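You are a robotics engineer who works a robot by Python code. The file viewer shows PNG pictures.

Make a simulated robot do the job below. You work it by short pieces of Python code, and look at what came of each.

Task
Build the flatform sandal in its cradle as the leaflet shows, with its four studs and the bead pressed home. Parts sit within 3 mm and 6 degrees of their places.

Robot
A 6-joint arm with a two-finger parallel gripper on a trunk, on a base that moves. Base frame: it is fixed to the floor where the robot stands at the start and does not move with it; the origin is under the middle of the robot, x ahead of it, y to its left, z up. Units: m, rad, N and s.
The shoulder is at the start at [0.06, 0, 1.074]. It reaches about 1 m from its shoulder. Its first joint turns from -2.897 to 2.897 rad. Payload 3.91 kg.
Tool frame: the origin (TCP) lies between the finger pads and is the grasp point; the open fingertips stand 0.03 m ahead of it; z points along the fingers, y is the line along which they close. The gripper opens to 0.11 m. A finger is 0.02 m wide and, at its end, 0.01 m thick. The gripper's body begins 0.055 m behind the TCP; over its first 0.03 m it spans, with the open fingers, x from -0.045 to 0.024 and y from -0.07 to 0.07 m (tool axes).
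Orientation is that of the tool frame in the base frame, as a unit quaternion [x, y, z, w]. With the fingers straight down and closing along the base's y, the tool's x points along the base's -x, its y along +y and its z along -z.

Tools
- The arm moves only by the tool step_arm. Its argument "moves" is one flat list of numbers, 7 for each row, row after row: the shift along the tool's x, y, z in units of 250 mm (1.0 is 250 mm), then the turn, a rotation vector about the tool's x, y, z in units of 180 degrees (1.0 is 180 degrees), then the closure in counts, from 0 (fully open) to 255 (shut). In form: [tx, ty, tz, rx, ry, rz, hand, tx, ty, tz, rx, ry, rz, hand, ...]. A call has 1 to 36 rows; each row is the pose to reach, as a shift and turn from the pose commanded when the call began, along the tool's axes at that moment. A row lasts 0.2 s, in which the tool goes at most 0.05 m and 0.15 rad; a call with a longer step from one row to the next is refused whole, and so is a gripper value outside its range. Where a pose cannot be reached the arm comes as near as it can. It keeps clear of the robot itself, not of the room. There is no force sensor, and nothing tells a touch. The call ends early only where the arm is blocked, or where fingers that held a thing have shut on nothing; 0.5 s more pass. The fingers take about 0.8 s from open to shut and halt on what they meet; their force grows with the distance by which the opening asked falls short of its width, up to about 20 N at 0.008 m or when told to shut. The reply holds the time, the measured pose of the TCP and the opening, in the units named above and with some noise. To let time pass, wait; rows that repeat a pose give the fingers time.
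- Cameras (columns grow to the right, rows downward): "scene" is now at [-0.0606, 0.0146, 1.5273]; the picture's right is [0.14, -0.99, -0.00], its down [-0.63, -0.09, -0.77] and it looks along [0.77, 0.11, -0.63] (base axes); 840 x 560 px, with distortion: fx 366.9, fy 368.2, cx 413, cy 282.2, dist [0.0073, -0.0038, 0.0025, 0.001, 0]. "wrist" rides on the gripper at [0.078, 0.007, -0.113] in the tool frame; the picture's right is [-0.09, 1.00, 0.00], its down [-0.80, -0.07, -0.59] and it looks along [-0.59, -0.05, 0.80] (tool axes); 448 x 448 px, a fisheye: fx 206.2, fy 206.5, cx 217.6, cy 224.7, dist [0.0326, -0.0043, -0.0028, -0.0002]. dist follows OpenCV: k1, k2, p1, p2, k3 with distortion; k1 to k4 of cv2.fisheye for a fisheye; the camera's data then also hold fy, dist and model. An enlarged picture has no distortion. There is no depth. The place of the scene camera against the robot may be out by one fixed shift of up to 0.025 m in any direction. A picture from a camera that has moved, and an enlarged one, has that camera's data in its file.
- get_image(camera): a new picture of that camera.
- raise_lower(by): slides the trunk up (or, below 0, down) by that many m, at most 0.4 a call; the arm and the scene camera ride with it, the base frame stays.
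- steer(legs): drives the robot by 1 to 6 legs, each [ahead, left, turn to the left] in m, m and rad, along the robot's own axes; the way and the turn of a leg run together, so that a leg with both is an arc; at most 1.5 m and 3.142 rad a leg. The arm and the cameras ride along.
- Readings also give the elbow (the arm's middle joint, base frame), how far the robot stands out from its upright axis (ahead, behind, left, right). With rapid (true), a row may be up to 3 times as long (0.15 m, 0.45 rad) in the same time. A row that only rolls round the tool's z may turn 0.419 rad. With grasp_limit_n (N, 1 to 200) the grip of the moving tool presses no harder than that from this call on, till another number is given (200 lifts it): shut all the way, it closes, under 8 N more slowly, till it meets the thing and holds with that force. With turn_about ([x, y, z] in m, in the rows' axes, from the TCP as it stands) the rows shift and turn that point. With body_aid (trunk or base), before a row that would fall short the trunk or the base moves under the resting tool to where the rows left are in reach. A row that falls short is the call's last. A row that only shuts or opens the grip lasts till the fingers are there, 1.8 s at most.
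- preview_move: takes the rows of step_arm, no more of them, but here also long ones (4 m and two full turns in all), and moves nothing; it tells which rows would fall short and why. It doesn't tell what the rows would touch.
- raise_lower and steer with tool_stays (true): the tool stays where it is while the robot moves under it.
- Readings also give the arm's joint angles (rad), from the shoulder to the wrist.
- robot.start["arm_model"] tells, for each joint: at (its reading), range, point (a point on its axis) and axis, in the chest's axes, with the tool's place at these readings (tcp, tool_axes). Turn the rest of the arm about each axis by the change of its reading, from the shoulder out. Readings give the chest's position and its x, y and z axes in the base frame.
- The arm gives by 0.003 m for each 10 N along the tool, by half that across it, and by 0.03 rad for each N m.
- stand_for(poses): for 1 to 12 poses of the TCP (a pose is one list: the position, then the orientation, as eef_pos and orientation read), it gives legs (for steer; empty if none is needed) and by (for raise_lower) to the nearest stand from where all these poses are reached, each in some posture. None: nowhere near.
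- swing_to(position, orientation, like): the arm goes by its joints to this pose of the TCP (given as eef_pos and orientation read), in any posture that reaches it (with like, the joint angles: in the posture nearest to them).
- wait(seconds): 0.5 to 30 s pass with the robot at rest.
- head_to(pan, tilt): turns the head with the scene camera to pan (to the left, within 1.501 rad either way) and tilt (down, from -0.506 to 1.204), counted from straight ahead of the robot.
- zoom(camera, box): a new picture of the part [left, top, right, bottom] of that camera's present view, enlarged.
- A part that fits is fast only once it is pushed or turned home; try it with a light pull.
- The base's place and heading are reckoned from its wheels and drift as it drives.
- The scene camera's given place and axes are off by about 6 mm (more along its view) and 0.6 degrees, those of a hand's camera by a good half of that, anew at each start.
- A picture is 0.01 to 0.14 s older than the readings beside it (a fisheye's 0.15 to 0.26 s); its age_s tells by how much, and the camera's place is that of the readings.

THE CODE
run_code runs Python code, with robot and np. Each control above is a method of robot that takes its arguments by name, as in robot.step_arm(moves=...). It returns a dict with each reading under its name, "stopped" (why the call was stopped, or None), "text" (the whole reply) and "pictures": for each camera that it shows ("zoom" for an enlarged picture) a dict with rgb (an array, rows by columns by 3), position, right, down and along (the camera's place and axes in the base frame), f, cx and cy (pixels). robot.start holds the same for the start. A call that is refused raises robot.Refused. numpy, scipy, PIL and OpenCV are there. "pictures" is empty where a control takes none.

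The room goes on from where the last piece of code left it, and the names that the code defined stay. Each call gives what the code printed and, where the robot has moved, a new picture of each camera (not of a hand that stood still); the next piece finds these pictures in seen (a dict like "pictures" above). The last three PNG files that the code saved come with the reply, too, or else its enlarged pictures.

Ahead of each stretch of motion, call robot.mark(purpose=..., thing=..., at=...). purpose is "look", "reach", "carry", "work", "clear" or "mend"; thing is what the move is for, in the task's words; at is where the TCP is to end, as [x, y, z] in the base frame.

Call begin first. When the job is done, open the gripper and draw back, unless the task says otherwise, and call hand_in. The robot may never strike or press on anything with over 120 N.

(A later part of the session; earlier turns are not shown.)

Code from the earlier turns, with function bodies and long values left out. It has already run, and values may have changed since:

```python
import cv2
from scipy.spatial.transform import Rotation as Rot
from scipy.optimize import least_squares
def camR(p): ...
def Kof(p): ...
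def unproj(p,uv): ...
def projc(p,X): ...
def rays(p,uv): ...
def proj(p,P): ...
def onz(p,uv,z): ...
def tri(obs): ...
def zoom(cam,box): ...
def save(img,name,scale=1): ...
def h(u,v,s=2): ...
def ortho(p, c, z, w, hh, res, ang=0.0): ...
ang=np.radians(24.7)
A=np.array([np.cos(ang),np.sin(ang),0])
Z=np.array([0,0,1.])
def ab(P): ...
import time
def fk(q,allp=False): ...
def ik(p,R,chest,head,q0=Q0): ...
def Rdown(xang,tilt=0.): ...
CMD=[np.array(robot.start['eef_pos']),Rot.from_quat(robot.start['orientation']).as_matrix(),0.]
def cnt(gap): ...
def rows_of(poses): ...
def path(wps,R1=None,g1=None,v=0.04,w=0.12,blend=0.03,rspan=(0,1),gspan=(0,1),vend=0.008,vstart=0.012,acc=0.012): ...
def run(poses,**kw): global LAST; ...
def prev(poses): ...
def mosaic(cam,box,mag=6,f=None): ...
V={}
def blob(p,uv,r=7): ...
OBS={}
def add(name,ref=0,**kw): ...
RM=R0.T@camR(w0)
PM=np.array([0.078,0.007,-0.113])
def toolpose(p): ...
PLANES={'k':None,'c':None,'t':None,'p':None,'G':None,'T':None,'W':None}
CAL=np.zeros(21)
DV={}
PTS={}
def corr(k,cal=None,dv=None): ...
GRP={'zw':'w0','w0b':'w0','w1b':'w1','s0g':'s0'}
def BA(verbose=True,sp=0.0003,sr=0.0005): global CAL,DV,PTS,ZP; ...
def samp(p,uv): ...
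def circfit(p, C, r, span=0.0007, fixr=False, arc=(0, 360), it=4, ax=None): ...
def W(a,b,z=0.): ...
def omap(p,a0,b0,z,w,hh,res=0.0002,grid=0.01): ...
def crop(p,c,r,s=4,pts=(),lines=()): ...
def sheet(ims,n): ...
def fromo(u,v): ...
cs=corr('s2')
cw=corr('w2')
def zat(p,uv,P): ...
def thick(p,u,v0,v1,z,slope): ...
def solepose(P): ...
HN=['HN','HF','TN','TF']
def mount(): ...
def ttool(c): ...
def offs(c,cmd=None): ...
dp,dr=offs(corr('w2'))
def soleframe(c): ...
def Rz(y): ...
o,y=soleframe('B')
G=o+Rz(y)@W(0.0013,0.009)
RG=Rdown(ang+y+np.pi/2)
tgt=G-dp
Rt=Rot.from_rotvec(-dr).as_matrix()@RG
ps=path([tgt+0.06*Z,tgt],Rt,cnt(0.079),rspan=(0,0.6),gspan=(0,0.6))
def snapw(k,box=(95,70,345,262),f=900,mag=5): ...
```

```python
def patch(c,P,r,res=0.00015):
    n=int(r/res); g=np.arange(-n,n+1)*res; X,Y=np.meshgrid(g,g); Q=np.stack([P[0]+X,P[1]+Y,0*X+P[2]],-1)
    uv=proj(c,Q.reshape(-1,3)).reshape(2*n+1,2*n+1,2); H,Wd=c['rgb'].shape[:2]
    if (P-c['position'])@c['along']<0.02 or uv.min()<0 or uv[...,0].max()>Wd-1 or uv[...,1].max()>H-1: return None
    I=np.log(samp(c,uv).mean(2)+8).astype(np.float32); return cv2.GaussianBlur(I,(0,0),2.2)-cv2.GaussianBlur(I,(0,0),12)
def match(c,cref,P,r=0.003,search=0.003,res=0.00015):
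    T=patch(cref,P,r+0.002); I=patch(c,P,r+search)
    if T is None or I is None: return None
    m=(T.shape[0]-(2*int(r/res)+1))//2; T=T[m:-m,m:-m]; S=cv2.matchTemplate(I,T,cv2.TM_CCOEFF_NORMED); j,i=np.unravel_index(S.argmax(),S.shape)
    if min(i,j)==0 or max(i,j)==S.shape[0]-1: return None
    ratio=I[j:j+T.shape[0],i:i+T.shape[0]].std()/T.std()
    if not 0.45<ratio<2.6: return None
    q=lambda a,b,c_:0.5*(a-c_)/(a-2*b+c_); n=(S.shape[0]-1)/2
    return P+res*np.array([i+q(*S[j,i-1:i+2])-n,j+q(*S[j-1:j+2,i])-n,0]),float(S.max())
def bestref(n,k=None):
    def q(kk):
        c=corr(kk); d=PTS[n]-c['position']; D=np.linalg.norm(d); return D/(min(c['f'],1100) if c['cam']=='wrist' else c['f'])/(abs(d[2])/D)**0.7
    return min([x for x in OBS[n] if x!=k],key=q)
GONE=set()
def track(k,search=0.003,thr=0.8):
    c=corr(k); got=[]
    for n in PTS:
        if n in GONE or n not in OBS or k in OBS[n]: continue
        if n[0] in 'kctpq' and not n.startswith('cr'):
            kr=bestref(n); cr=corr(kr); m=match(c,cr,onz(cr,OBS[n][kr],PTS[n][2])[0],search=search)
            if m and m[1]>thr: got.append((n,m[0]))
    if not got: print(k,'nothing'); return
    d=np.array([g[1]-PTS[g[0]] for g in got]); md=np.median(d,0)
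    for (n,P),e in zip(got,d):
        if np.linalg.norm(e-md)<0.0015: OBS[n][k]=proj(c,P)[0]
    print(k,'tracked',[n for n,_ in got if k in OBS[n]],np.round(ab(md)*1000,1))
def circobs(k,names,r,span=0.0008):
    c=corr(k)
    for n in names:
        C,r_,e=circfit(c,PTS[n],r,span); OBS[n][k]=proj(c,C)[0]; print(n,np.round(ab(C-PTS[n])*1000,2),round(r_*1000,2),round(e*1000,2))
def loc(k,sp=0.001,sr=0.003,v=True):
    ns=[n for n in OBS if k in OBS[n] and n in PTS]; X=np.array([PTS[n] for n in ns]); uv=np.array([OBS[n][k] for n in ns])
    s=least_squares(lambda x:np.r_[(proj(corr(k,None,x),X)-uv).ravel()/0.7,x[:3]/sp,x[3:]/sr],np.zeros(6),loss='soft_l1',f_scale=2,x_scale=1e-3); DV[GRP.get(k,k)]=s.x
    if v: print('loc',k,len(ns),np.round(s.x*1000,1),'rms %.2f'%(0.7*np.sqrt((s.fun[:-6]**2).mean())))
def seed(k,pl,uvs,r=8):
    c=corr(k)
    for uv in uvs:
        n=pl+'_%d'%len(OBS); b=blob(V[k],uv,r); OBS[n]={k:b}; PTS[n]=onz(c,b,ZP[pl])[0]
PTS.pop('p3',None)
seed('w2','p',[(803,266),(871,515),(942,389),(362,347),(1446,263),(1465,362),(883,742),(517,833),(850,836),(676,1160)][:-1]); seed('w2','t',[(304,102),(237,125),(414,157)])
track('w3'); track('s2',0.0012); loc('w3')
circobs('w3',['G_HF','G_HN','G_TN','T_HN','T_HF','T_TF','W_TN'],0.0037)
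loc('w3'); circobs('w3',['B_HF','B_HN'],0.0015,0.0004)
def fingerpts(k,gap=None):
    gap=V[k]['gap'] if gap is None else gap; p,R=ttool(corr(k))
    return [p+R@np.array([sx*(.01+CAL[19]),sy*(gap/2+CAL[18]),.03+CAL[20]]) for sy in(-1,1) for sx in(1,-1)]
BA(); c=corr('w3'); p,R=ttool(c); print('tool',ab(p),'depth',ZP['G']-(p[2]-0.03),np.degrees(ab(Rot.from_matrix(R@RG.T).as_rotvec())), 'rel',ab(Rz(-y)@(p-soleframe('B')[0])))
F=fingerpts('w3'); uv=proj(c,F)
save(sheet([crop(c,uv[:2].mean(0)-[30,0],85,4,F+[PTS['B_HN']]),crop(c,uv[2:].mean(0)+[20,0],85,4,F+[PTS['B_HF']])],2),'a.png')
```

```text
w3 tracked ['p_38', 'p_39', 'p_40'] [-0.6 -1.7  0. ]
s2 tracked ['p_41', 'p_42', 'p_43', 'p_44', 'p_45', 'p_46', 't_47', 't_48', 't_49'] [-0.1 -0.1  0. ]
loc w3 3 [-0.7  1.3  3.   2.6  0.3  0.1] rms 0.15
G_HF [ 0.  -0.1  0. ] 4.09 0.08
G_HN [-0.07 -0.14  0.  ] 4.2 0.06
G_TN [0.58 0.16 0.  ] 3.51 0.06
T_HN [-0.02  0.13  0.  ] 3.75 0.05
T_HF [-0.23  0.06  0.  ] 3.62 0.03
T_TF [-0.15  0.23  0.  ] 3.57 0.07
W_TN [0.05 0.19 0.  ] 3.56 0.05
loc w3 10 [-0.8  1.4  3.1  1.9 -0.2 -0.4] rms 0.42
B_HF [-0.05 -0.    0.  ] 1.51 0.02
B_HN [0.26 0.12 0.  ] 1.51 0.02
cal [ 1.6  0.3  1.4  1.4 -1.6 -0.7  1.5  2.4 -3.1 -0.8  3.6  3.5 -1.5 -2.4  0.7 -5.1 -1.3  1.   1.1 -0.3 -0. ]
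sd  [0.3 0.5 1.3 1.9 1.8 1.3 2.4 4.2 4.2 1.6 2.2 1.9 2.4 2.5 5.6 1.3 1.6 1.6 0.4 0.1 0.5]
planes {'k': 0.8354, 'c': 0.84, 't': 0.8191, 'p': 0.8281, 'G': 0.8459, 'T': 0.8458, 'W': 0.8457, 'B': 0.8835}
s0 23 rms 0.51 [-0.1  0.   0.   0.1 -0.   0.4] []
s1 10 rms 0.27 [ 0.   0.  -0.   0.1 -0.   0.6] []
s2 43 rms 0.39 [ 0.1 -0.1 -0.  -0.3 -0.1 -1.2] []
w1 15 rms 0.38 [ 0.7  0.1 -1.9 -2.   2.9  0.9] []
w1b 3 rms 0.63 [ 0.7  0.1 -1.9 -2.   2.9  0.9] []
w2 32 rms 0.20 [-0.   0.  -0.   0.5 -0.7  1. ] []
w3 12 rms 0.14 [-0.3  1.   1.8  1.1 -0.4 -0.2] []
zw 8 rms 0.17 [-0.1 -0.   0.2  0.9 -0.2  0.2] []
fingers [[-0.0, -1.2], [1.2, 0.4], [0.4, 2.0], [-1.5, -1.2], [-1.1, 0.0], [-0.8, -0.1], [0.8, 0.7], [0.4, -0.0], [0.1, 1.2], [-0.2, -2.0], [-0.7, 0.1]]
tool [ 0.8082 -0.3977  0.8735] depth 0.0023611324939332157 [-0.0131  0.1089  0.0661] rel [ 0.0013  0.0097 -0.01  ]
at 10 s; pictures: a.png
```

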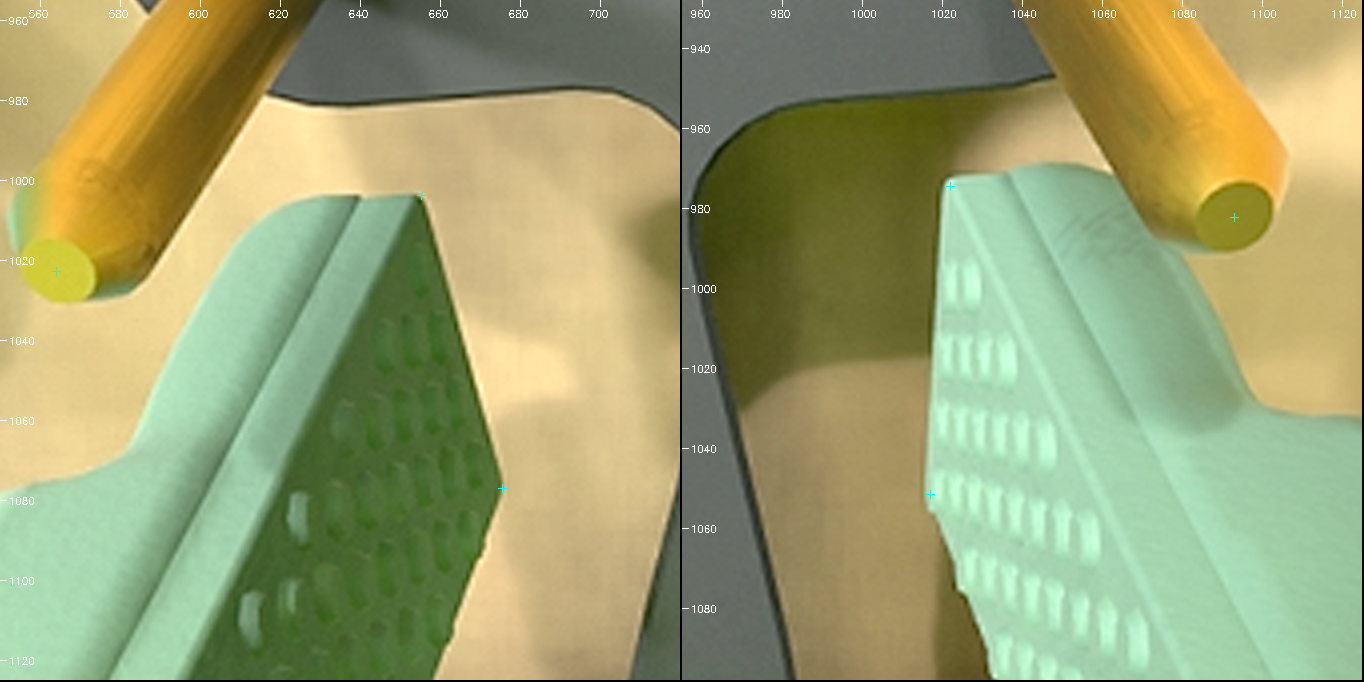

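```python
def snaps(k,box=(345,195,650,390)): V[k]=mosaic('scene',box,6); return V[k]
snaps('s3'); track('s3'); loc('s3'); c=corr('s3'); F=fingerpts('w3'); uv=proj(c,F); print(uv)
save(crop(c,uv[2]+[0,-120],(130,220),2.5,F+[PTS['B_HN'],PTS['B_HF']]),'a.png')
save(sheet([crop(V['w0'],(450,410),70,4),crop(V['w0'],(1175,355),70,4),crop(V['s2'],(1640,390),70,4)],3),'b.png')
```

```text
s3 tracked ['k1', 'k5', 'k6', 'k7', 'k3', 'k8', 'k2', 'c1', 'c2', 'c3', 't1', 't2', 'p1', 'p2', 'p4', 'p_38', 'p_39', 'p_40', 'p_41', 'p_42', 'p_44', 't_47', 't_48', 't_49'] [-0.1  1.   0. ]
loc s3 24 [-0.  -0.2  0.  -0.2 -0.3 -1.2] rms 0.12
[[1449.1175  756.7161]
 [1504.1971  765.598 ]
 [1428.1461  590.1145]
 [1479.8058  597.9509]]
at 10 s; pictures: a.png, b.png
```

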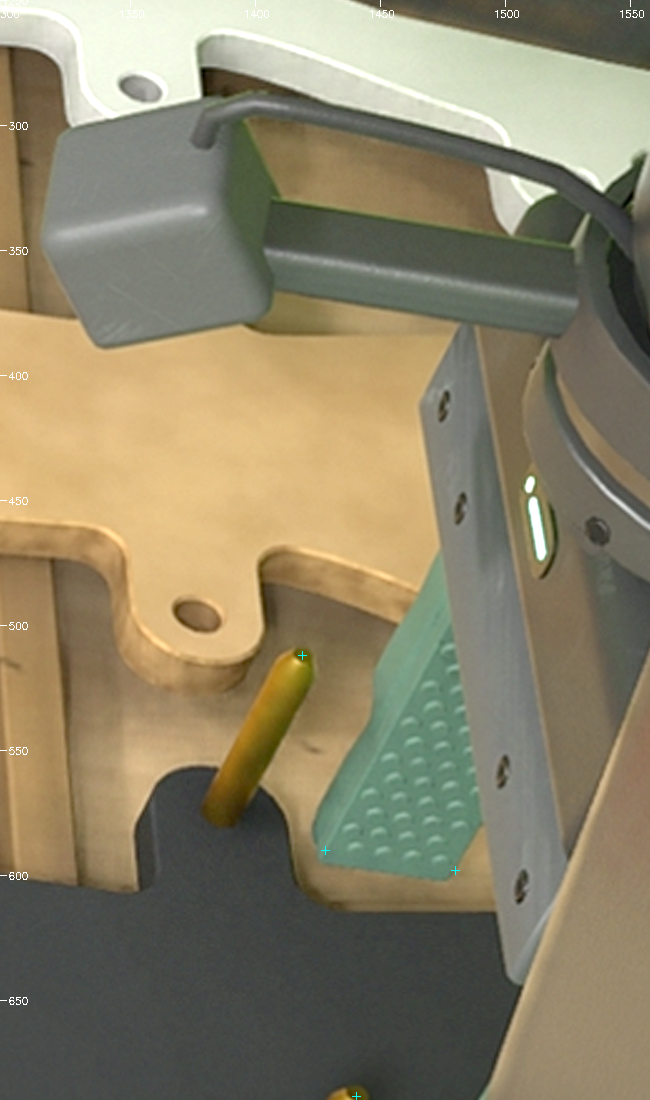

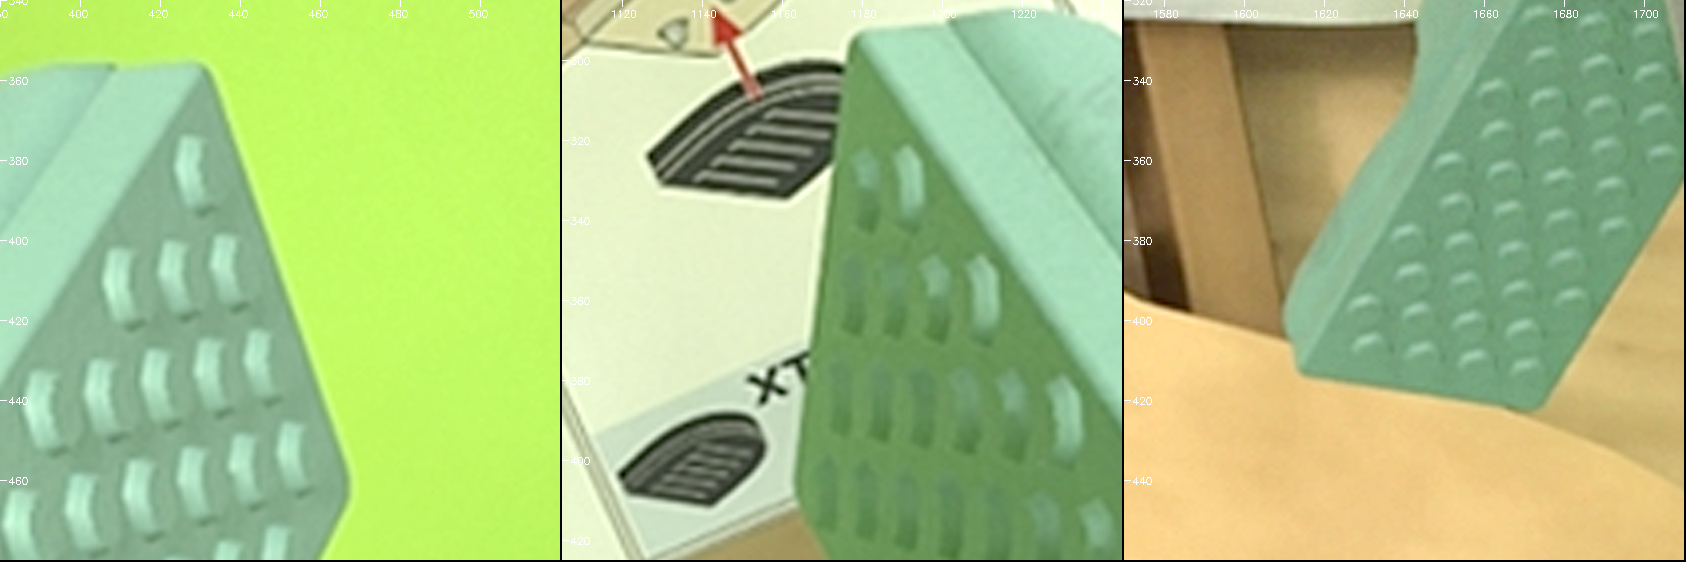

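```python
FO=[('w0','w0',.11,1,-1,(431.7,355.7)),('w0','w0',.11,-1,-1,(468.3,463)),('w0','w0',.11,1,1,(1177,293.3)),('w0','w0',.11,-1,1,(1163,411.5)),
    ('w3','w3',.079,1,-1,(655.3,1003)),('w3','w3',.079,-1,-1,(676.3,1077.5)),('w3','w3',.079,1,1,(1021,972.3)),('w3','w3',.079,-1,1,(1015.5,1053)),
    ('s0g','w0',.11,1,-1,(340,521)),('s0g','w0',.11,-1,-1,(319,476)),('s2','w2',.0872,1,1,(1613.5,414)),('s2','w2',.0872,-1,1,(1673.5,422.5)),('s3','w3',.079,1,1,(1425.5,594.5)),('s3','w3',.079,-1,1,(1477.5,602))]
from scipy.sparse import lil_matrix
def BA(verbose=True,sp=0.001,sr=0.002):
    global CAL,DV,PTS,ZP
    names=[n for n in OBS if len(OBS[n])>1 or n[0] in PLANES]; views=sorted({k for n in names for k in OBS[n]}|{f[0] for f in FO}|{f[1] for f in FO}); grps=sorted({GRP.get(k,k) for k in views}); nc=21+6*len(grps)
    X=np.array([PTS[n] if n in PTS else tri([(corr(k),uv) for k,uv in OBS[n].items()])[0] for n in names])
    per={k:([i for i,n in enumerate(names) if k in OBS[n]],np.array([OBS[n][k] for n in names if k in OBS[n]])) for k in views}
    pl={c:[i for i,n in enumerate(names) if n[0]==c] for c in PLANES}
    sig=np.r_[[.003]*3,[.006]*3,[.006]*3,[.011]*3,[.012]*3,.01,.01,.01,.002,.0005,.0003]
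    def cams(x):
        cal=x[:21]; dv=dict(zip(grps,x[21:].reshape(-1,6))); C={k:corr(k,cal,dv[GRP.get(k,k)]) for k in views}; out=[cal/sig]+[dv[g]/np.r_[[sp]*3,[sr]*3] for g in grps]; fe=[]
        pm,Rm=PM+RM@cal[0:3],RM@Rot.from_rotvec(cal[3:6]).as_matrix()
        for k,kw,gap,sx,sy,uv in FO:
            Rt=camR(C[kw])@Rm.T; P=C[kw]['position']+Rt@(np.array([sx*(.01+cal[19]),sy*(gap/2+cal[18]),.03+cal[20]])-pm); e=proj(C[k],P)[0]-uv; out.append(e/0.9); fe.append(e)
        return C,np.concatenate(out),fe
    def res(C,r0,X):
        out=[r0]; D={}
        for k,(ii,uv) in per.items():
            if len(ii): e=proj(C[k],X[ii])-uv; out.append(e.ravel()/0.6); D[k]=(ii,e)
        for c,ii in pl.items():
            if ii: out.append((X[ii,2]-X[ii,2].mean())/0.0001)
        return np.concatenate(out),D
    x=np.r_[CAL,np.concatenate([DV.get(g,np.zeros(6)) for g in grps])]
    C,r0,fe=cams(x); r,D=res(C,r0,X); J=np.zeros((len(r),nc+X.size)); e_=1e-6
    for i in range(nc):
        x2=x.copy(); x2[i]+=e_; C2,r2,_=cams(x2); J[:,i]=(res(C2,r2,X)[0]-r)/e_
    for i in range(X.size):
        X2=X.copy(); X2.flat[i]+=e_; J[:,nc+i]=(res(C,r0,X2)[0]-r)/e_
    for it in range(10):
        w=1/(1+(r/2.5)**2); w[:nc]=1; Hs=J.T@(J*w[:,None]); d=-np.linalg.solve(Hs,J.T@(w*r)); x=x+d[:nc]; X=X+d[nc:].reshape(-1,3); C,r0,fe=cams(x); r,D=res(C,r0,X)
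    CAL=x[:21]; DV.update(zip(grps,x[21:].reshape(-1,6))); PTS.update(zip(names,X)); ZP={c:round(float(X[ii,2].mean()),5) for c,ii in pl.items() if ii}; sd=np.sqrt(np.diag(np.linalg.inv(Hs)))
    print('cal',np.round(CAL[[0,1,2,3,4,5,18,19,20]]*1000,1),'sd',np.round(sd[[0,1,2,3,4,5,18,19,20]]*1000,1)); print('planes',ZP)
    if verbose:
        for k,(ii,e) in D.items(): print(k,len(ii),'rms %.2f'%np.sqrt((e**2).mean()),np.round(DV[GRP.get(k,k)]*1000,1),[(names[i],np.round(x_,1)) for i,x_ in zip(ii,e) if np.hypot(*x_)>2])
        print('fingers',np.round(fe,1).tolist())
track('w3',thr=0.7)
t0=time.time(); BA(); print(time.time()-t0)
c=corr('w3'); p,R=ttool(c); print('tool',ab(p),'depth',ZP['G']-(p[2]-0.03),np.degrees(ab(Rot.from_matrix(R@RG.T).as_rotvec())), 'rel',ab(Rz(-y)@(p-soleframe('B')[0])))
for k in('w2','w3'): dp,dr=offs(corr(k)); print(ab(dp)*1000,np.degrees(ab(dr)))
```

```text
w3 tracked ['p1', 'p4', 'p_41', 'p_44'] [0.1 0.1 0. ]
cal [ 1.9  0.4  1.3  1.2 -2.8  1.1  1.1 -0.1 -0. ] sd [0.3 0.3 0.7 1.6 1.5 1.  0.2 0.1 0.3]
planes {'k': 0.83583, 'c': 0.84046, 't': 0.8196, 'p': 0.82868, 'G': 0.84642, 'T': 0.8463, 'W': 0.84619, 'B': 0.88404}
s0 23 rms 0.51 [-0.2  0.1 -0.1  0.1 -0.3  0.4] []
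s1 10 rms 0.27 [ 0.1  0.  -0.  -0.  -0.1  0.7] []
s2 43 rms 0.40 [ 0.1 -0.3 -0.   0.   0.2 -0.6] []
s3 24 rms 0.12 [-0.   0.2  0.2 -0.5 -0.  -0.8] []
w1 15 rms 0.40 [ 0.8 -0.  -2.  -2.2  2.8  0.4] []
w1b 3 rms 0.68 [ 0.8 -0.  -2.  -2.2  2.8  0.4] []
w2 32 rms 0.22 [ 0.1 -0.3  0.  -0.2 -1.   0.9] []
w3 16 rms 0.16 [-0.1  0.4  2.   1.2 -0.4  0.1] []
zw 8 rms 0.14 [-0.7 -0.1 -0.   1.4  0.2  0. ] []
fingers [[0.0, -0.8], [0.5, 0.2], [-0.1, 0.3], [-0.9, -1.1], [-0.3, 0.1], [-0.6, -0.1], [0.0, 0.7], [0.7, -1.5], [-0.1, 0.8], [0.0, -1.2], [-0.2, -0.3], [1.3, 0.8], [1.6, -3.3], [2.2, -2.9]]
0.2705974578857422
tool [ 0.8081 -0.3984  0.8737] depth 0.002686620176037491 [-0.0074  0.1063  0.0786] rel [ 0.0012  0.0095 -0.0103]
[-0.7635  2.1285  3.1388] [ 0.0275 -0.2197  0.1015]
[-0.6282  2.7603  5.7764] [ 0.1098 -0.118   0.1733]
at 10 s; pictures: none, as the robot has not moved
```

```python
w=robot.get_image(camera='wrist')['pictures']['wrist']; print(w['age_s'],w['position'],V['w3']['position'])
snapw('w3b',(40,25,420,262),700); track('w3b',0.004); loc('w3b')
```

```text
0.244 [0.8729 0.0486 0.9847] [0.8729 0.0486 0.9847]
w3b tracked ['p4', 'p_38', 'p_39', 'p_40', 'p_44'] [-0.9 -0.5  0. ]
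loc w3b 5 [-0.1  0.4  2.   1.  -0.2 -0.2] rms 0.16
at 10 s; pictures: 158_zoom.png, 159_zoom.png, 160_zoom.png
```

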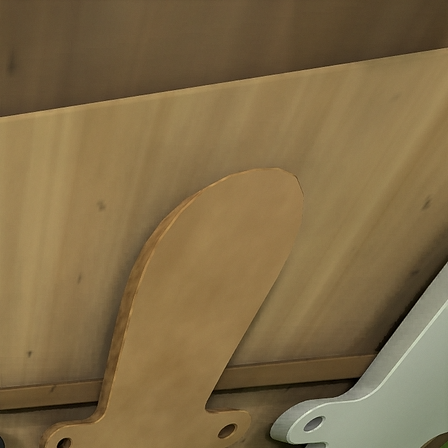

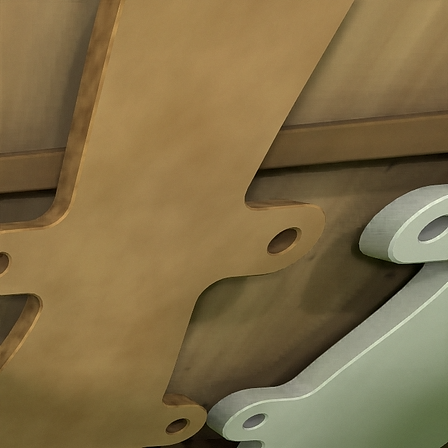

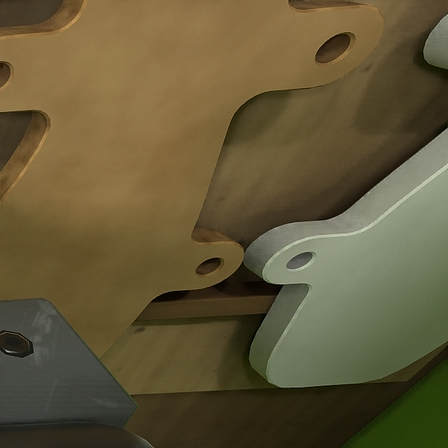

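```python
LAST=robot.wait(seconds=0.5); print(ab(LAST['eef_pos']),LAST['finger_gap'])
for n in OBS: OBS[n].pop('w3b',None)
DV.pop('w3b')
snapw('w3b',(40,25,420,262),700); print(V['w3b']['position']); track('w3b',0.004); loc('w3b')
circobs('w3b',['G_HF','G_HN','G_TN','T_HN','T_HF','T_TF','W_TN'],0.0037)
loc('w3b'); circobs('w3b',['B_HF','B_HN'],0.0015,0.0004); track('w3b',thr=0.7); loc('w3b')
snaps('s3b'); track('s3b'); loc('s3b'); c=corr('s3b'); F=fingerpts('w3b'); uv=proj(c,F); print(uv)
save(crop(c,uv[2]+[25,0],(60,40),6,F),'a.png')
c=corr('w3b'); p,R=ttool(c); print('tool',ab(p),'depth',ZP['G']-(p[2]-0.03))
```

```text
[ 0.807  -0.3993  0.8719] 0.079
[0.8729 0.0486 0.9849]
w3b tracked ['p1', 'p4', 'p_38', 'p_39', 'p_40', 'p_41', 'p_44'] [-0.1 -0.4  0. ]
loc w3b 7 [-0.   0.3 -0.8  1.4 -1.   0.2] rms 0.20
G_HF [-0.09 -0.13  0.  ] 4.1 0.07
G_HN [0.55 0.   0.  ] 3.6 0.04
G_TN [-0.06 -0.1   0.  ] 3.5 0.08
T_HN [ 0.03 -0.    0.  ] 3.75 0.04
T_HF [-0.02  0.04  0.  ] 3.63 0.04
T_TF [0.07 0.06 0.  ] 3.58 0.04
W_TN [0.14 0.06 0.  ] 3.55 0.04
loc w3b 14 [ 0.   0.3 -0.8  1.2 -0.7 -0.1] rms 0.44
B_HF [ 0.05 -0.04  0.  ] 1.52 0.02
B_HN [ 0.04 -0.04  0.  ] 1.52 0.02
w3b nothing
loc w3b 16 [-0.   0.3 -0.8  1.1 -0.9 -0.1] rms 0.42
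s3b tracked ['k1', 'k5', 'k6', 'k7', 'k3', 'k8', 'k2', 'c1', 'c2', 'c3', 't1', 't2', 'p1', 'p2', 'p4', 'p_38', 'p_39', 'p_40', 'p_41', 'p_42', 'p_44', 't_47', 't_48', 't_49'] [0.2 0.5 0. ]
loc s3b 24 [ 0.  -0.1  0.1 -0.1  0.1 -0.7] rms 0.10
[[1446.6315  761.3019]
 [1502.5498  770.2428]
 [1425.4828  594.7965]
 [1477.9446  602.6891]]
tool [ 0.8083 -0.3985  0.8712] depth 0.005258232935913765
at 10 s; pictures: scene, wrist, a.png
```

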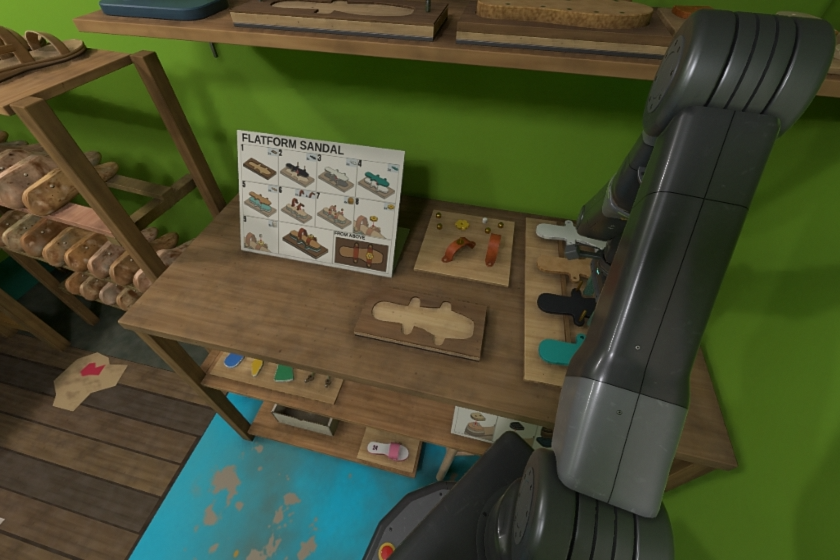

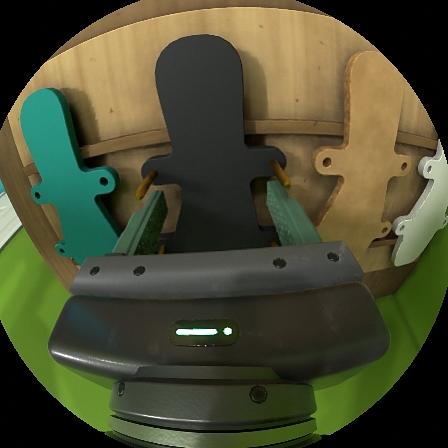

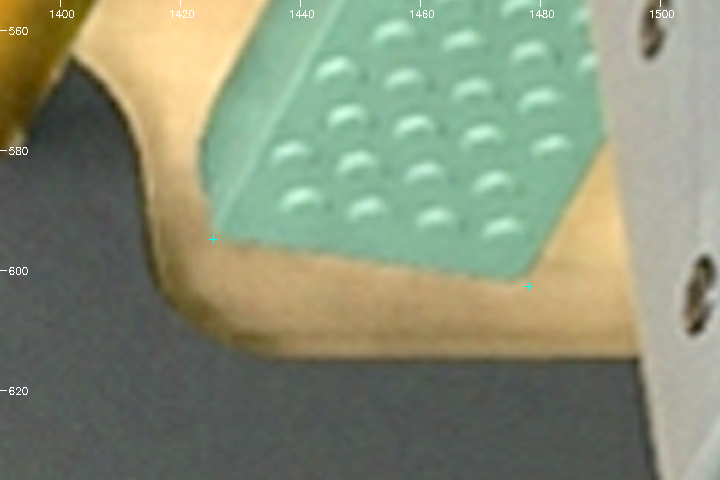

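```python
for n in OBS: OBS[n].pop('w3',None); OBS[n].pop('s3',None)
OBS['G_HN'].pop('w3b'); OBS['G_TN'].pop('w3b')
FO=[(k.replace('w3','w3b').replace('s3','s3b'),kw.replace('w3','w3b'),*r_) for k,kw,*r_ in FO]
BA(); c=corr('w3b'); p,R=ttool(c); print('depth',ZP['G']-(p[2]-0.03))
def grip(g,**kw): return run([(CMD[0],CMD[1],float(g))],**kw)
def rest(s=0.5):
    global LAST
    LAST=robot.wait(seconds=s); return LAST
robot.mark(purpose='reach',thing='black sole',at=p.tolist())
grip(255); rest()
snapw('w4',(40,25,420,262),700); track('w4'); loc('w4'); circobs('w4',['T_HN','T_HF','T_TF','W_TN'],0.0037); loc('w4')
c=corr('w4'); p,R=ttool(c); print(ab(p),LAST['finger_gap'])
for n in('B_HF','B_HN'): C,r_,e=circfit(c,PTS[n],0.0015,0.0005); print(ab(C-PTS[n])*1000,r_,e)
F=fingerpts('w4'); save(crop(c,(830,980),(300,250),2,F+[PTS['B_HN'],PTS['B_HF']]),'a.png')
```

```text
cal [ 1.7  0.2  2.1  1.4 -1.9  1.   0.8 -0.2 -0. ] sd [0.3 0.3 0.7 1.6 1.5 1.  0.2 0.1 0.3]
planes {'k': 0.83651, 'c': 0.84111, 't': 0.8203, 'p': 0.82937, 'G': 0.84712, 'T': 0.84707, 'W': 0.84696, 'B': 0.8847}
s0 23 rms 0.51 [-0.3  0.  -0.1  0.1 -0.3  0.4] []
s1 10 rms 0.30 [ 0.2  0.1 -0.   0.  -0.   0.6] []
s2 43 rms 0.39 [ 0.1 -0.   0.1 -0.3  0.1 -0.5] []
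s3b 24 rms 0.09 [ 0.  -0.1  0.1 -0.1  0.  -0.6] []
w1 15 rms 0.40 [ 0.6 -0.2 -1.3 -2.3  2.7  0.3] []
w1b 3 rms 0.70 [ 0.6 -0.2 -1.3 -2.3  2.7  0.3] []
w2 32 rms 0.21 [-0.  -0.2  0.8 -0.1 -0.8  0.8] []
w3b 14 rms 0.14 [-0.1  0.4  0.4  1.4 -0.7 -0.1] []
zw 8 rms 0.14 [-0.5  0.1  0.1  1.5 -0.1  0.1] []
fingers [[-0.2, -0.8], [0.3, 0.3], [0.2, 0.5], [-0.7, -0.8], [0.0, 0.1], [-0.4, -0.0], [-0.1, 0.8], [0.5, -1.4], [-0.1, 0.8], [0.1, -1.1], [-0.1, -0.8], [1.2, 0.3], [0.0, -0.3], [0.4, 0.1]]
depth 0.004834398561620934
n 1 t 11.4 stop None ab [ 0.8085 -0.3988  0.8735] err mm [-0.2  2.3  5.5] rot deg [0.22 0.1  0.05] gap 0.0599
w4 tracked ['p1', 'p4', 'p_38', 'p_39', 'p_40', 'p_41', 'p_44'] [-1.4 -0.2  0. ]
loc w4 7 [ 0.9  0.7  0.5  0.1 -0.8 -0.3] rms 0.15
T_HN [-0.04  0.    0.  ] 3.74 0.04
T_HF [-0.   -0.04  0.  ] 3.63 0.04
T_TF [-0.07  0.01  0.  ] 3.6 0.07
W_TN [ 0.04 -0.06  0.  ] 3.55 0.07
loc w4 11 [ 0.9  0.7  0.5 -0.2 -0.7 -0.2] rms 0.13
[ 0.8081 -0.3988  0.8728] 0.0599
[-0.4365 -0.1506  0.    ] 0.0015093055028380419 2.6900344803921367e-06
[-0.4088 -0.0157  0.    ] 0.0015110673770412635 2.2971982732294732e-05
at 12 s; pictures: scene, wrist, a.png
```

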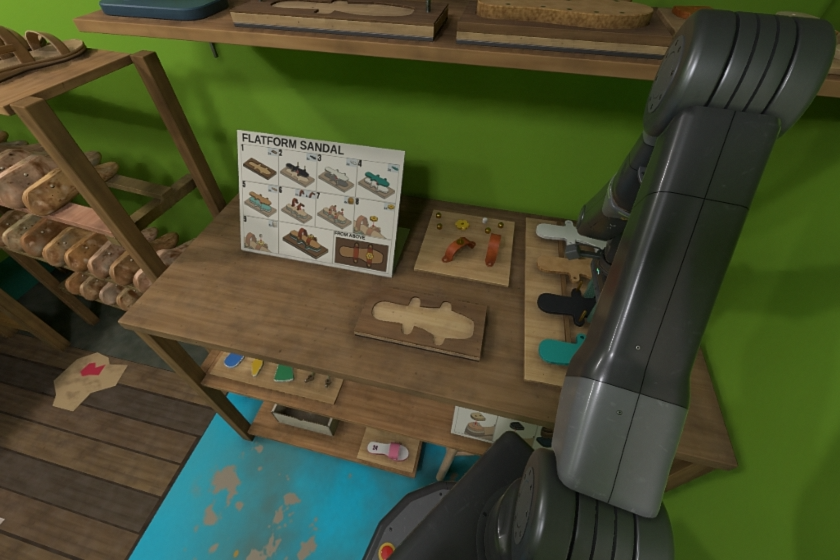

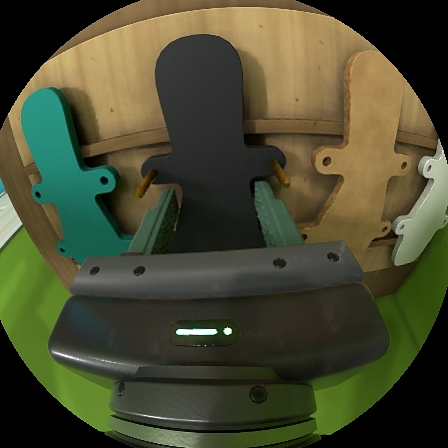

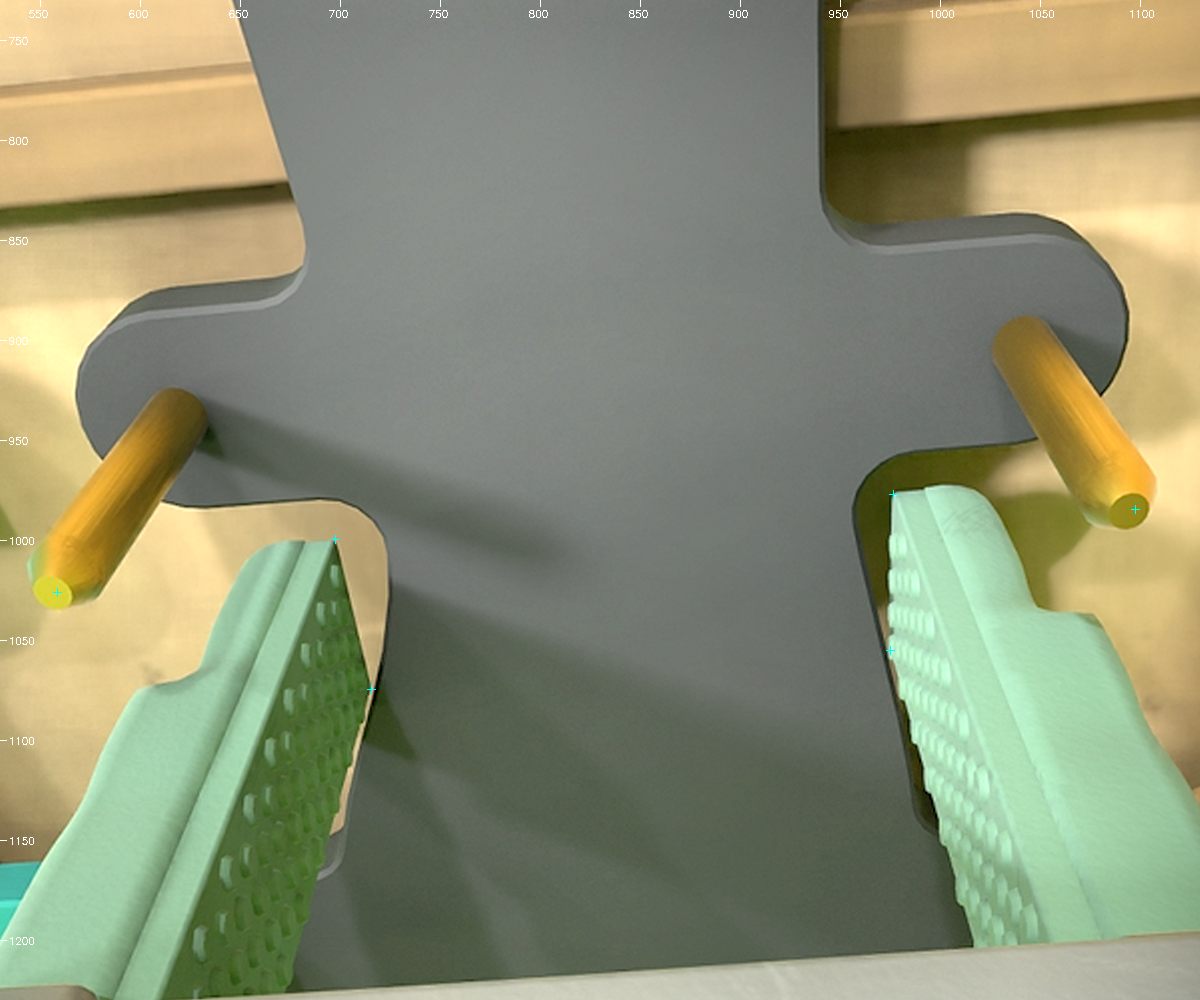

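```python
def Tm(p,R): T=np.eye(4); T[:3,:3]=R; T[:3,3]=p; return T
def ap(T,X): return np.asarray(X)@T[:3,:3].T+T[:3,3]
inv=np.linalg.inv
o,y=soleframe('B'); o=o+W(-.00042,-.00008); o[2]=ZP['G']
TB=Tm(o,Rz(ang+y))   # sole frame: x across (away), y to heel, z=0 on top face
HOLE=np.array([[-41.15,35.95,0],[43.9,35.95,0],[-50.6,-35.95,0],[47.85,-35.95,0]])/1000
INH=inv(Tm(*ttool(corr('w4'))))@TB; GONE|={'B_'+k for k in HN}; PINH=ZP['B']-ZP['G']
# black outline from w2 (silhouette)
cw=corr('w2'); o2,y2=soleframe('B'); o2[2]=ZP['G']-0.0007; T2=Tm(o2,Rz(ang+y2)); res=0.0001
gx,gy=np.meshgrid(np.arange(-.066,.064,res),np.arange(-.112,.132,res)); I=samp(cw,proj(cw,ap(T2,np.stack([gx,gy,0*gx],-1).reshape(-1,3))).reshape(*gx.shape,2))
m=((I.max(2)<75)&(np.abs(I[...,0]-I[...,2])<14)&(np.abs(I[...,1]-I[...,0])<12)).astype(np.uint8); m=cv2.morphologyEx(m,cv2.MORPH_OPEN,np.ones((9,9)))
ct=max(cv2.findContours(m,cv2.RETR_EXTERNAL,cv2.CHAIN_APPROX_NONE)[0],key=len)[:,0]; OUT=np.c_[gx[ct[:,1],ct[:,0]],gy[ct[:,1],ct[:,0]],np.zeros(len(ct))][::20]
print(OUT.min(0),OUT.max(0))
E=[]
for k in ('s2','w1','s3b'):
    c=corr(k); f=[circfit(c,W(a_,b_,z_),0.0113,0.001,arc=arc) for a_,b_,z_,arc in [(.657,-.0063,ZP['c']-.001,(135,275)),(.742,-.0074,ZP['k'],(-35,85)),(.6468,-.0783,ZP['c']-.001,(135,275)),(.7452,-.0793,ZP['k'],(-35,85))]]
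    print(k,[(np.round(ab(C)[:2],4).tolist(),round(float(r_),4)) for C,r_,e in f]); P=[C+s_*(r_-0.0113)*A for (C,r_,e),s_ in zip(f,(-1,1,-1,1))]; oc,yc=solepose(P); print(oc,np.degrees(yc)); E.append(np.r_[oc,yc])
E=np.mean(E,0); TC=Tm(W(E[0],E[1],ZP['k']+0.009),Rz(ang+E[3]))
def dots(im,P,a0,b0,res,col=(255,0,0)):
    H,Wd=im.shape[:2]
    for q in ab(P): cv2.circle(im,(int(16*(Wd/2-(q[1]-b0)/res)),int(16*(H/2-(q[0]-a0)/res))),14,col,-1,cv2.LINE_AA,4)
    return im
save(dots(omap(corr('w1'),0.695,-0.033,ZP['c']-.001,0.25,0.135,0.00015,0),ap(TC,OUT),0.695,-0.033,0.00015),'a.png')
```

```text
[-0.0608 -0.1046  0.    ] [0.058  0.1246 0.    ]
s2 [([0.6587, -0.0067], 0.0117), ([0.7434, -0.0081], 0.0111), ([0.648, -0.0787], 0.0115), ([0.7471, -0.0799], 0.0107)]
[ 0.6989 -0.0433  0.8383] -0.8101618630809038
w1 [([0.6581, -0.0068], 0.0115), ([0.7435, -0.0081], 0.0111), ([0.6481, -0.0795], 0.012), ([0.7467, -0.0803], 0.011)]
[ 0.6988 -0.0437  0.8383] -0.6466310691354212
s3b [([0.6586, -0.0067], 0.0117), ([0.7432, -0.0081], 0.0113), ([0.6482, -0.0786], 0.0116), ([0.7467, -0.0801], 0.0112)]
[ 0.699  -0.0434  0.8383] -0.874641091023112
at 12 s; pictures: a.png
```

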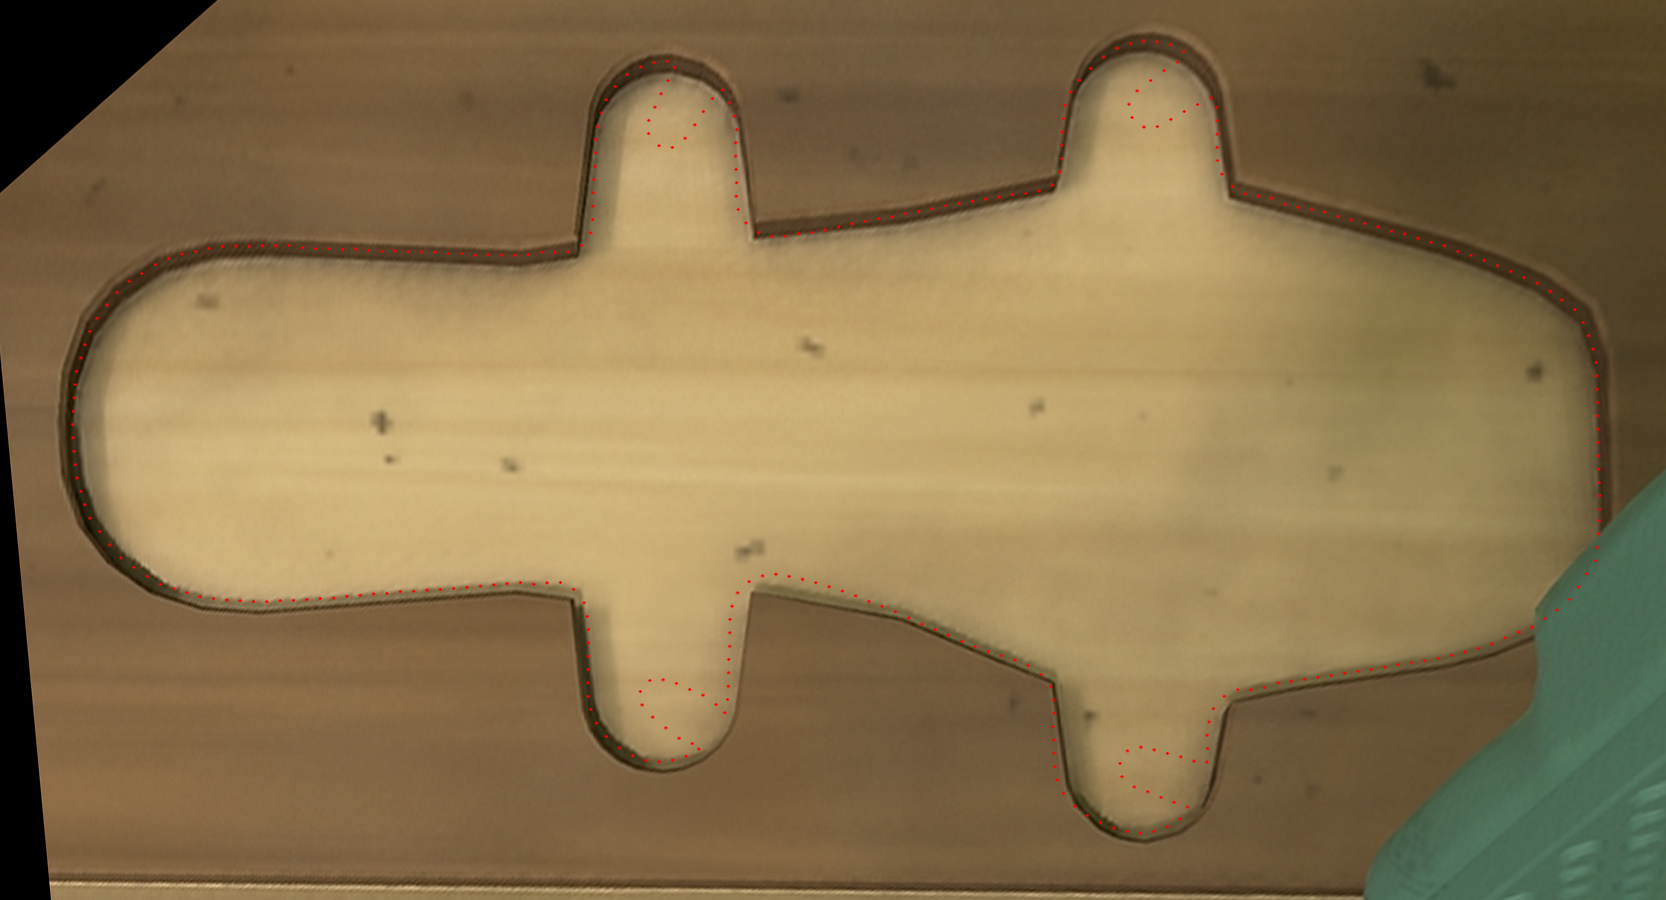

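```python
def cmd_for(T,off):
    return T[:3,3]-off[0],Rot.from_rotvec(-off[1]).as_matrix()@T[:3,:3]
def up(T,dz): T=T.copy(); T[2,3]+=dz; return T
off=offs(corr('w4')); print(ab(off[0])*1000,np.degrees(ab(off[1])))
Tg=up(TC,0.011)@inv(INH); p1,R1=cmd_for(Tg,off); zt=CMD[0][2]+0.05
ps=path([np.r_[CMD[0][:2],zt],np.r_[p1[:2],zt],p1],R1,v=0.035,vstart=0.006,vend=0.006,acc=0.008,rspan=(0.15,0.85)); prev(ps)
robot.mark(purpose='carry',thing='black sole',at=(TC@inv(INH))[:3,3].tolist())
run(ps); rest()
snapw('w5',(40,25,420,262),700); snaps('s5',(345,195,560,390)); save(V['w5']['rgb'],'a.png'); save(V['s5']['rgb'],'b.png')
```

```text
[-0.6529  2.3073  4.8364] [ 0.1898 -0.1311  0.1579]
every row is in reach
n 16 t 15.5 stop None ab [ 0.6993 -0.0332  0.8808] err mm [-2.   3.4  3.5] rot deg [-0.06 -0.13 -0.11] gap 0.0599
at 16 s; pictures: scene, wrist, a.png, b.png
```

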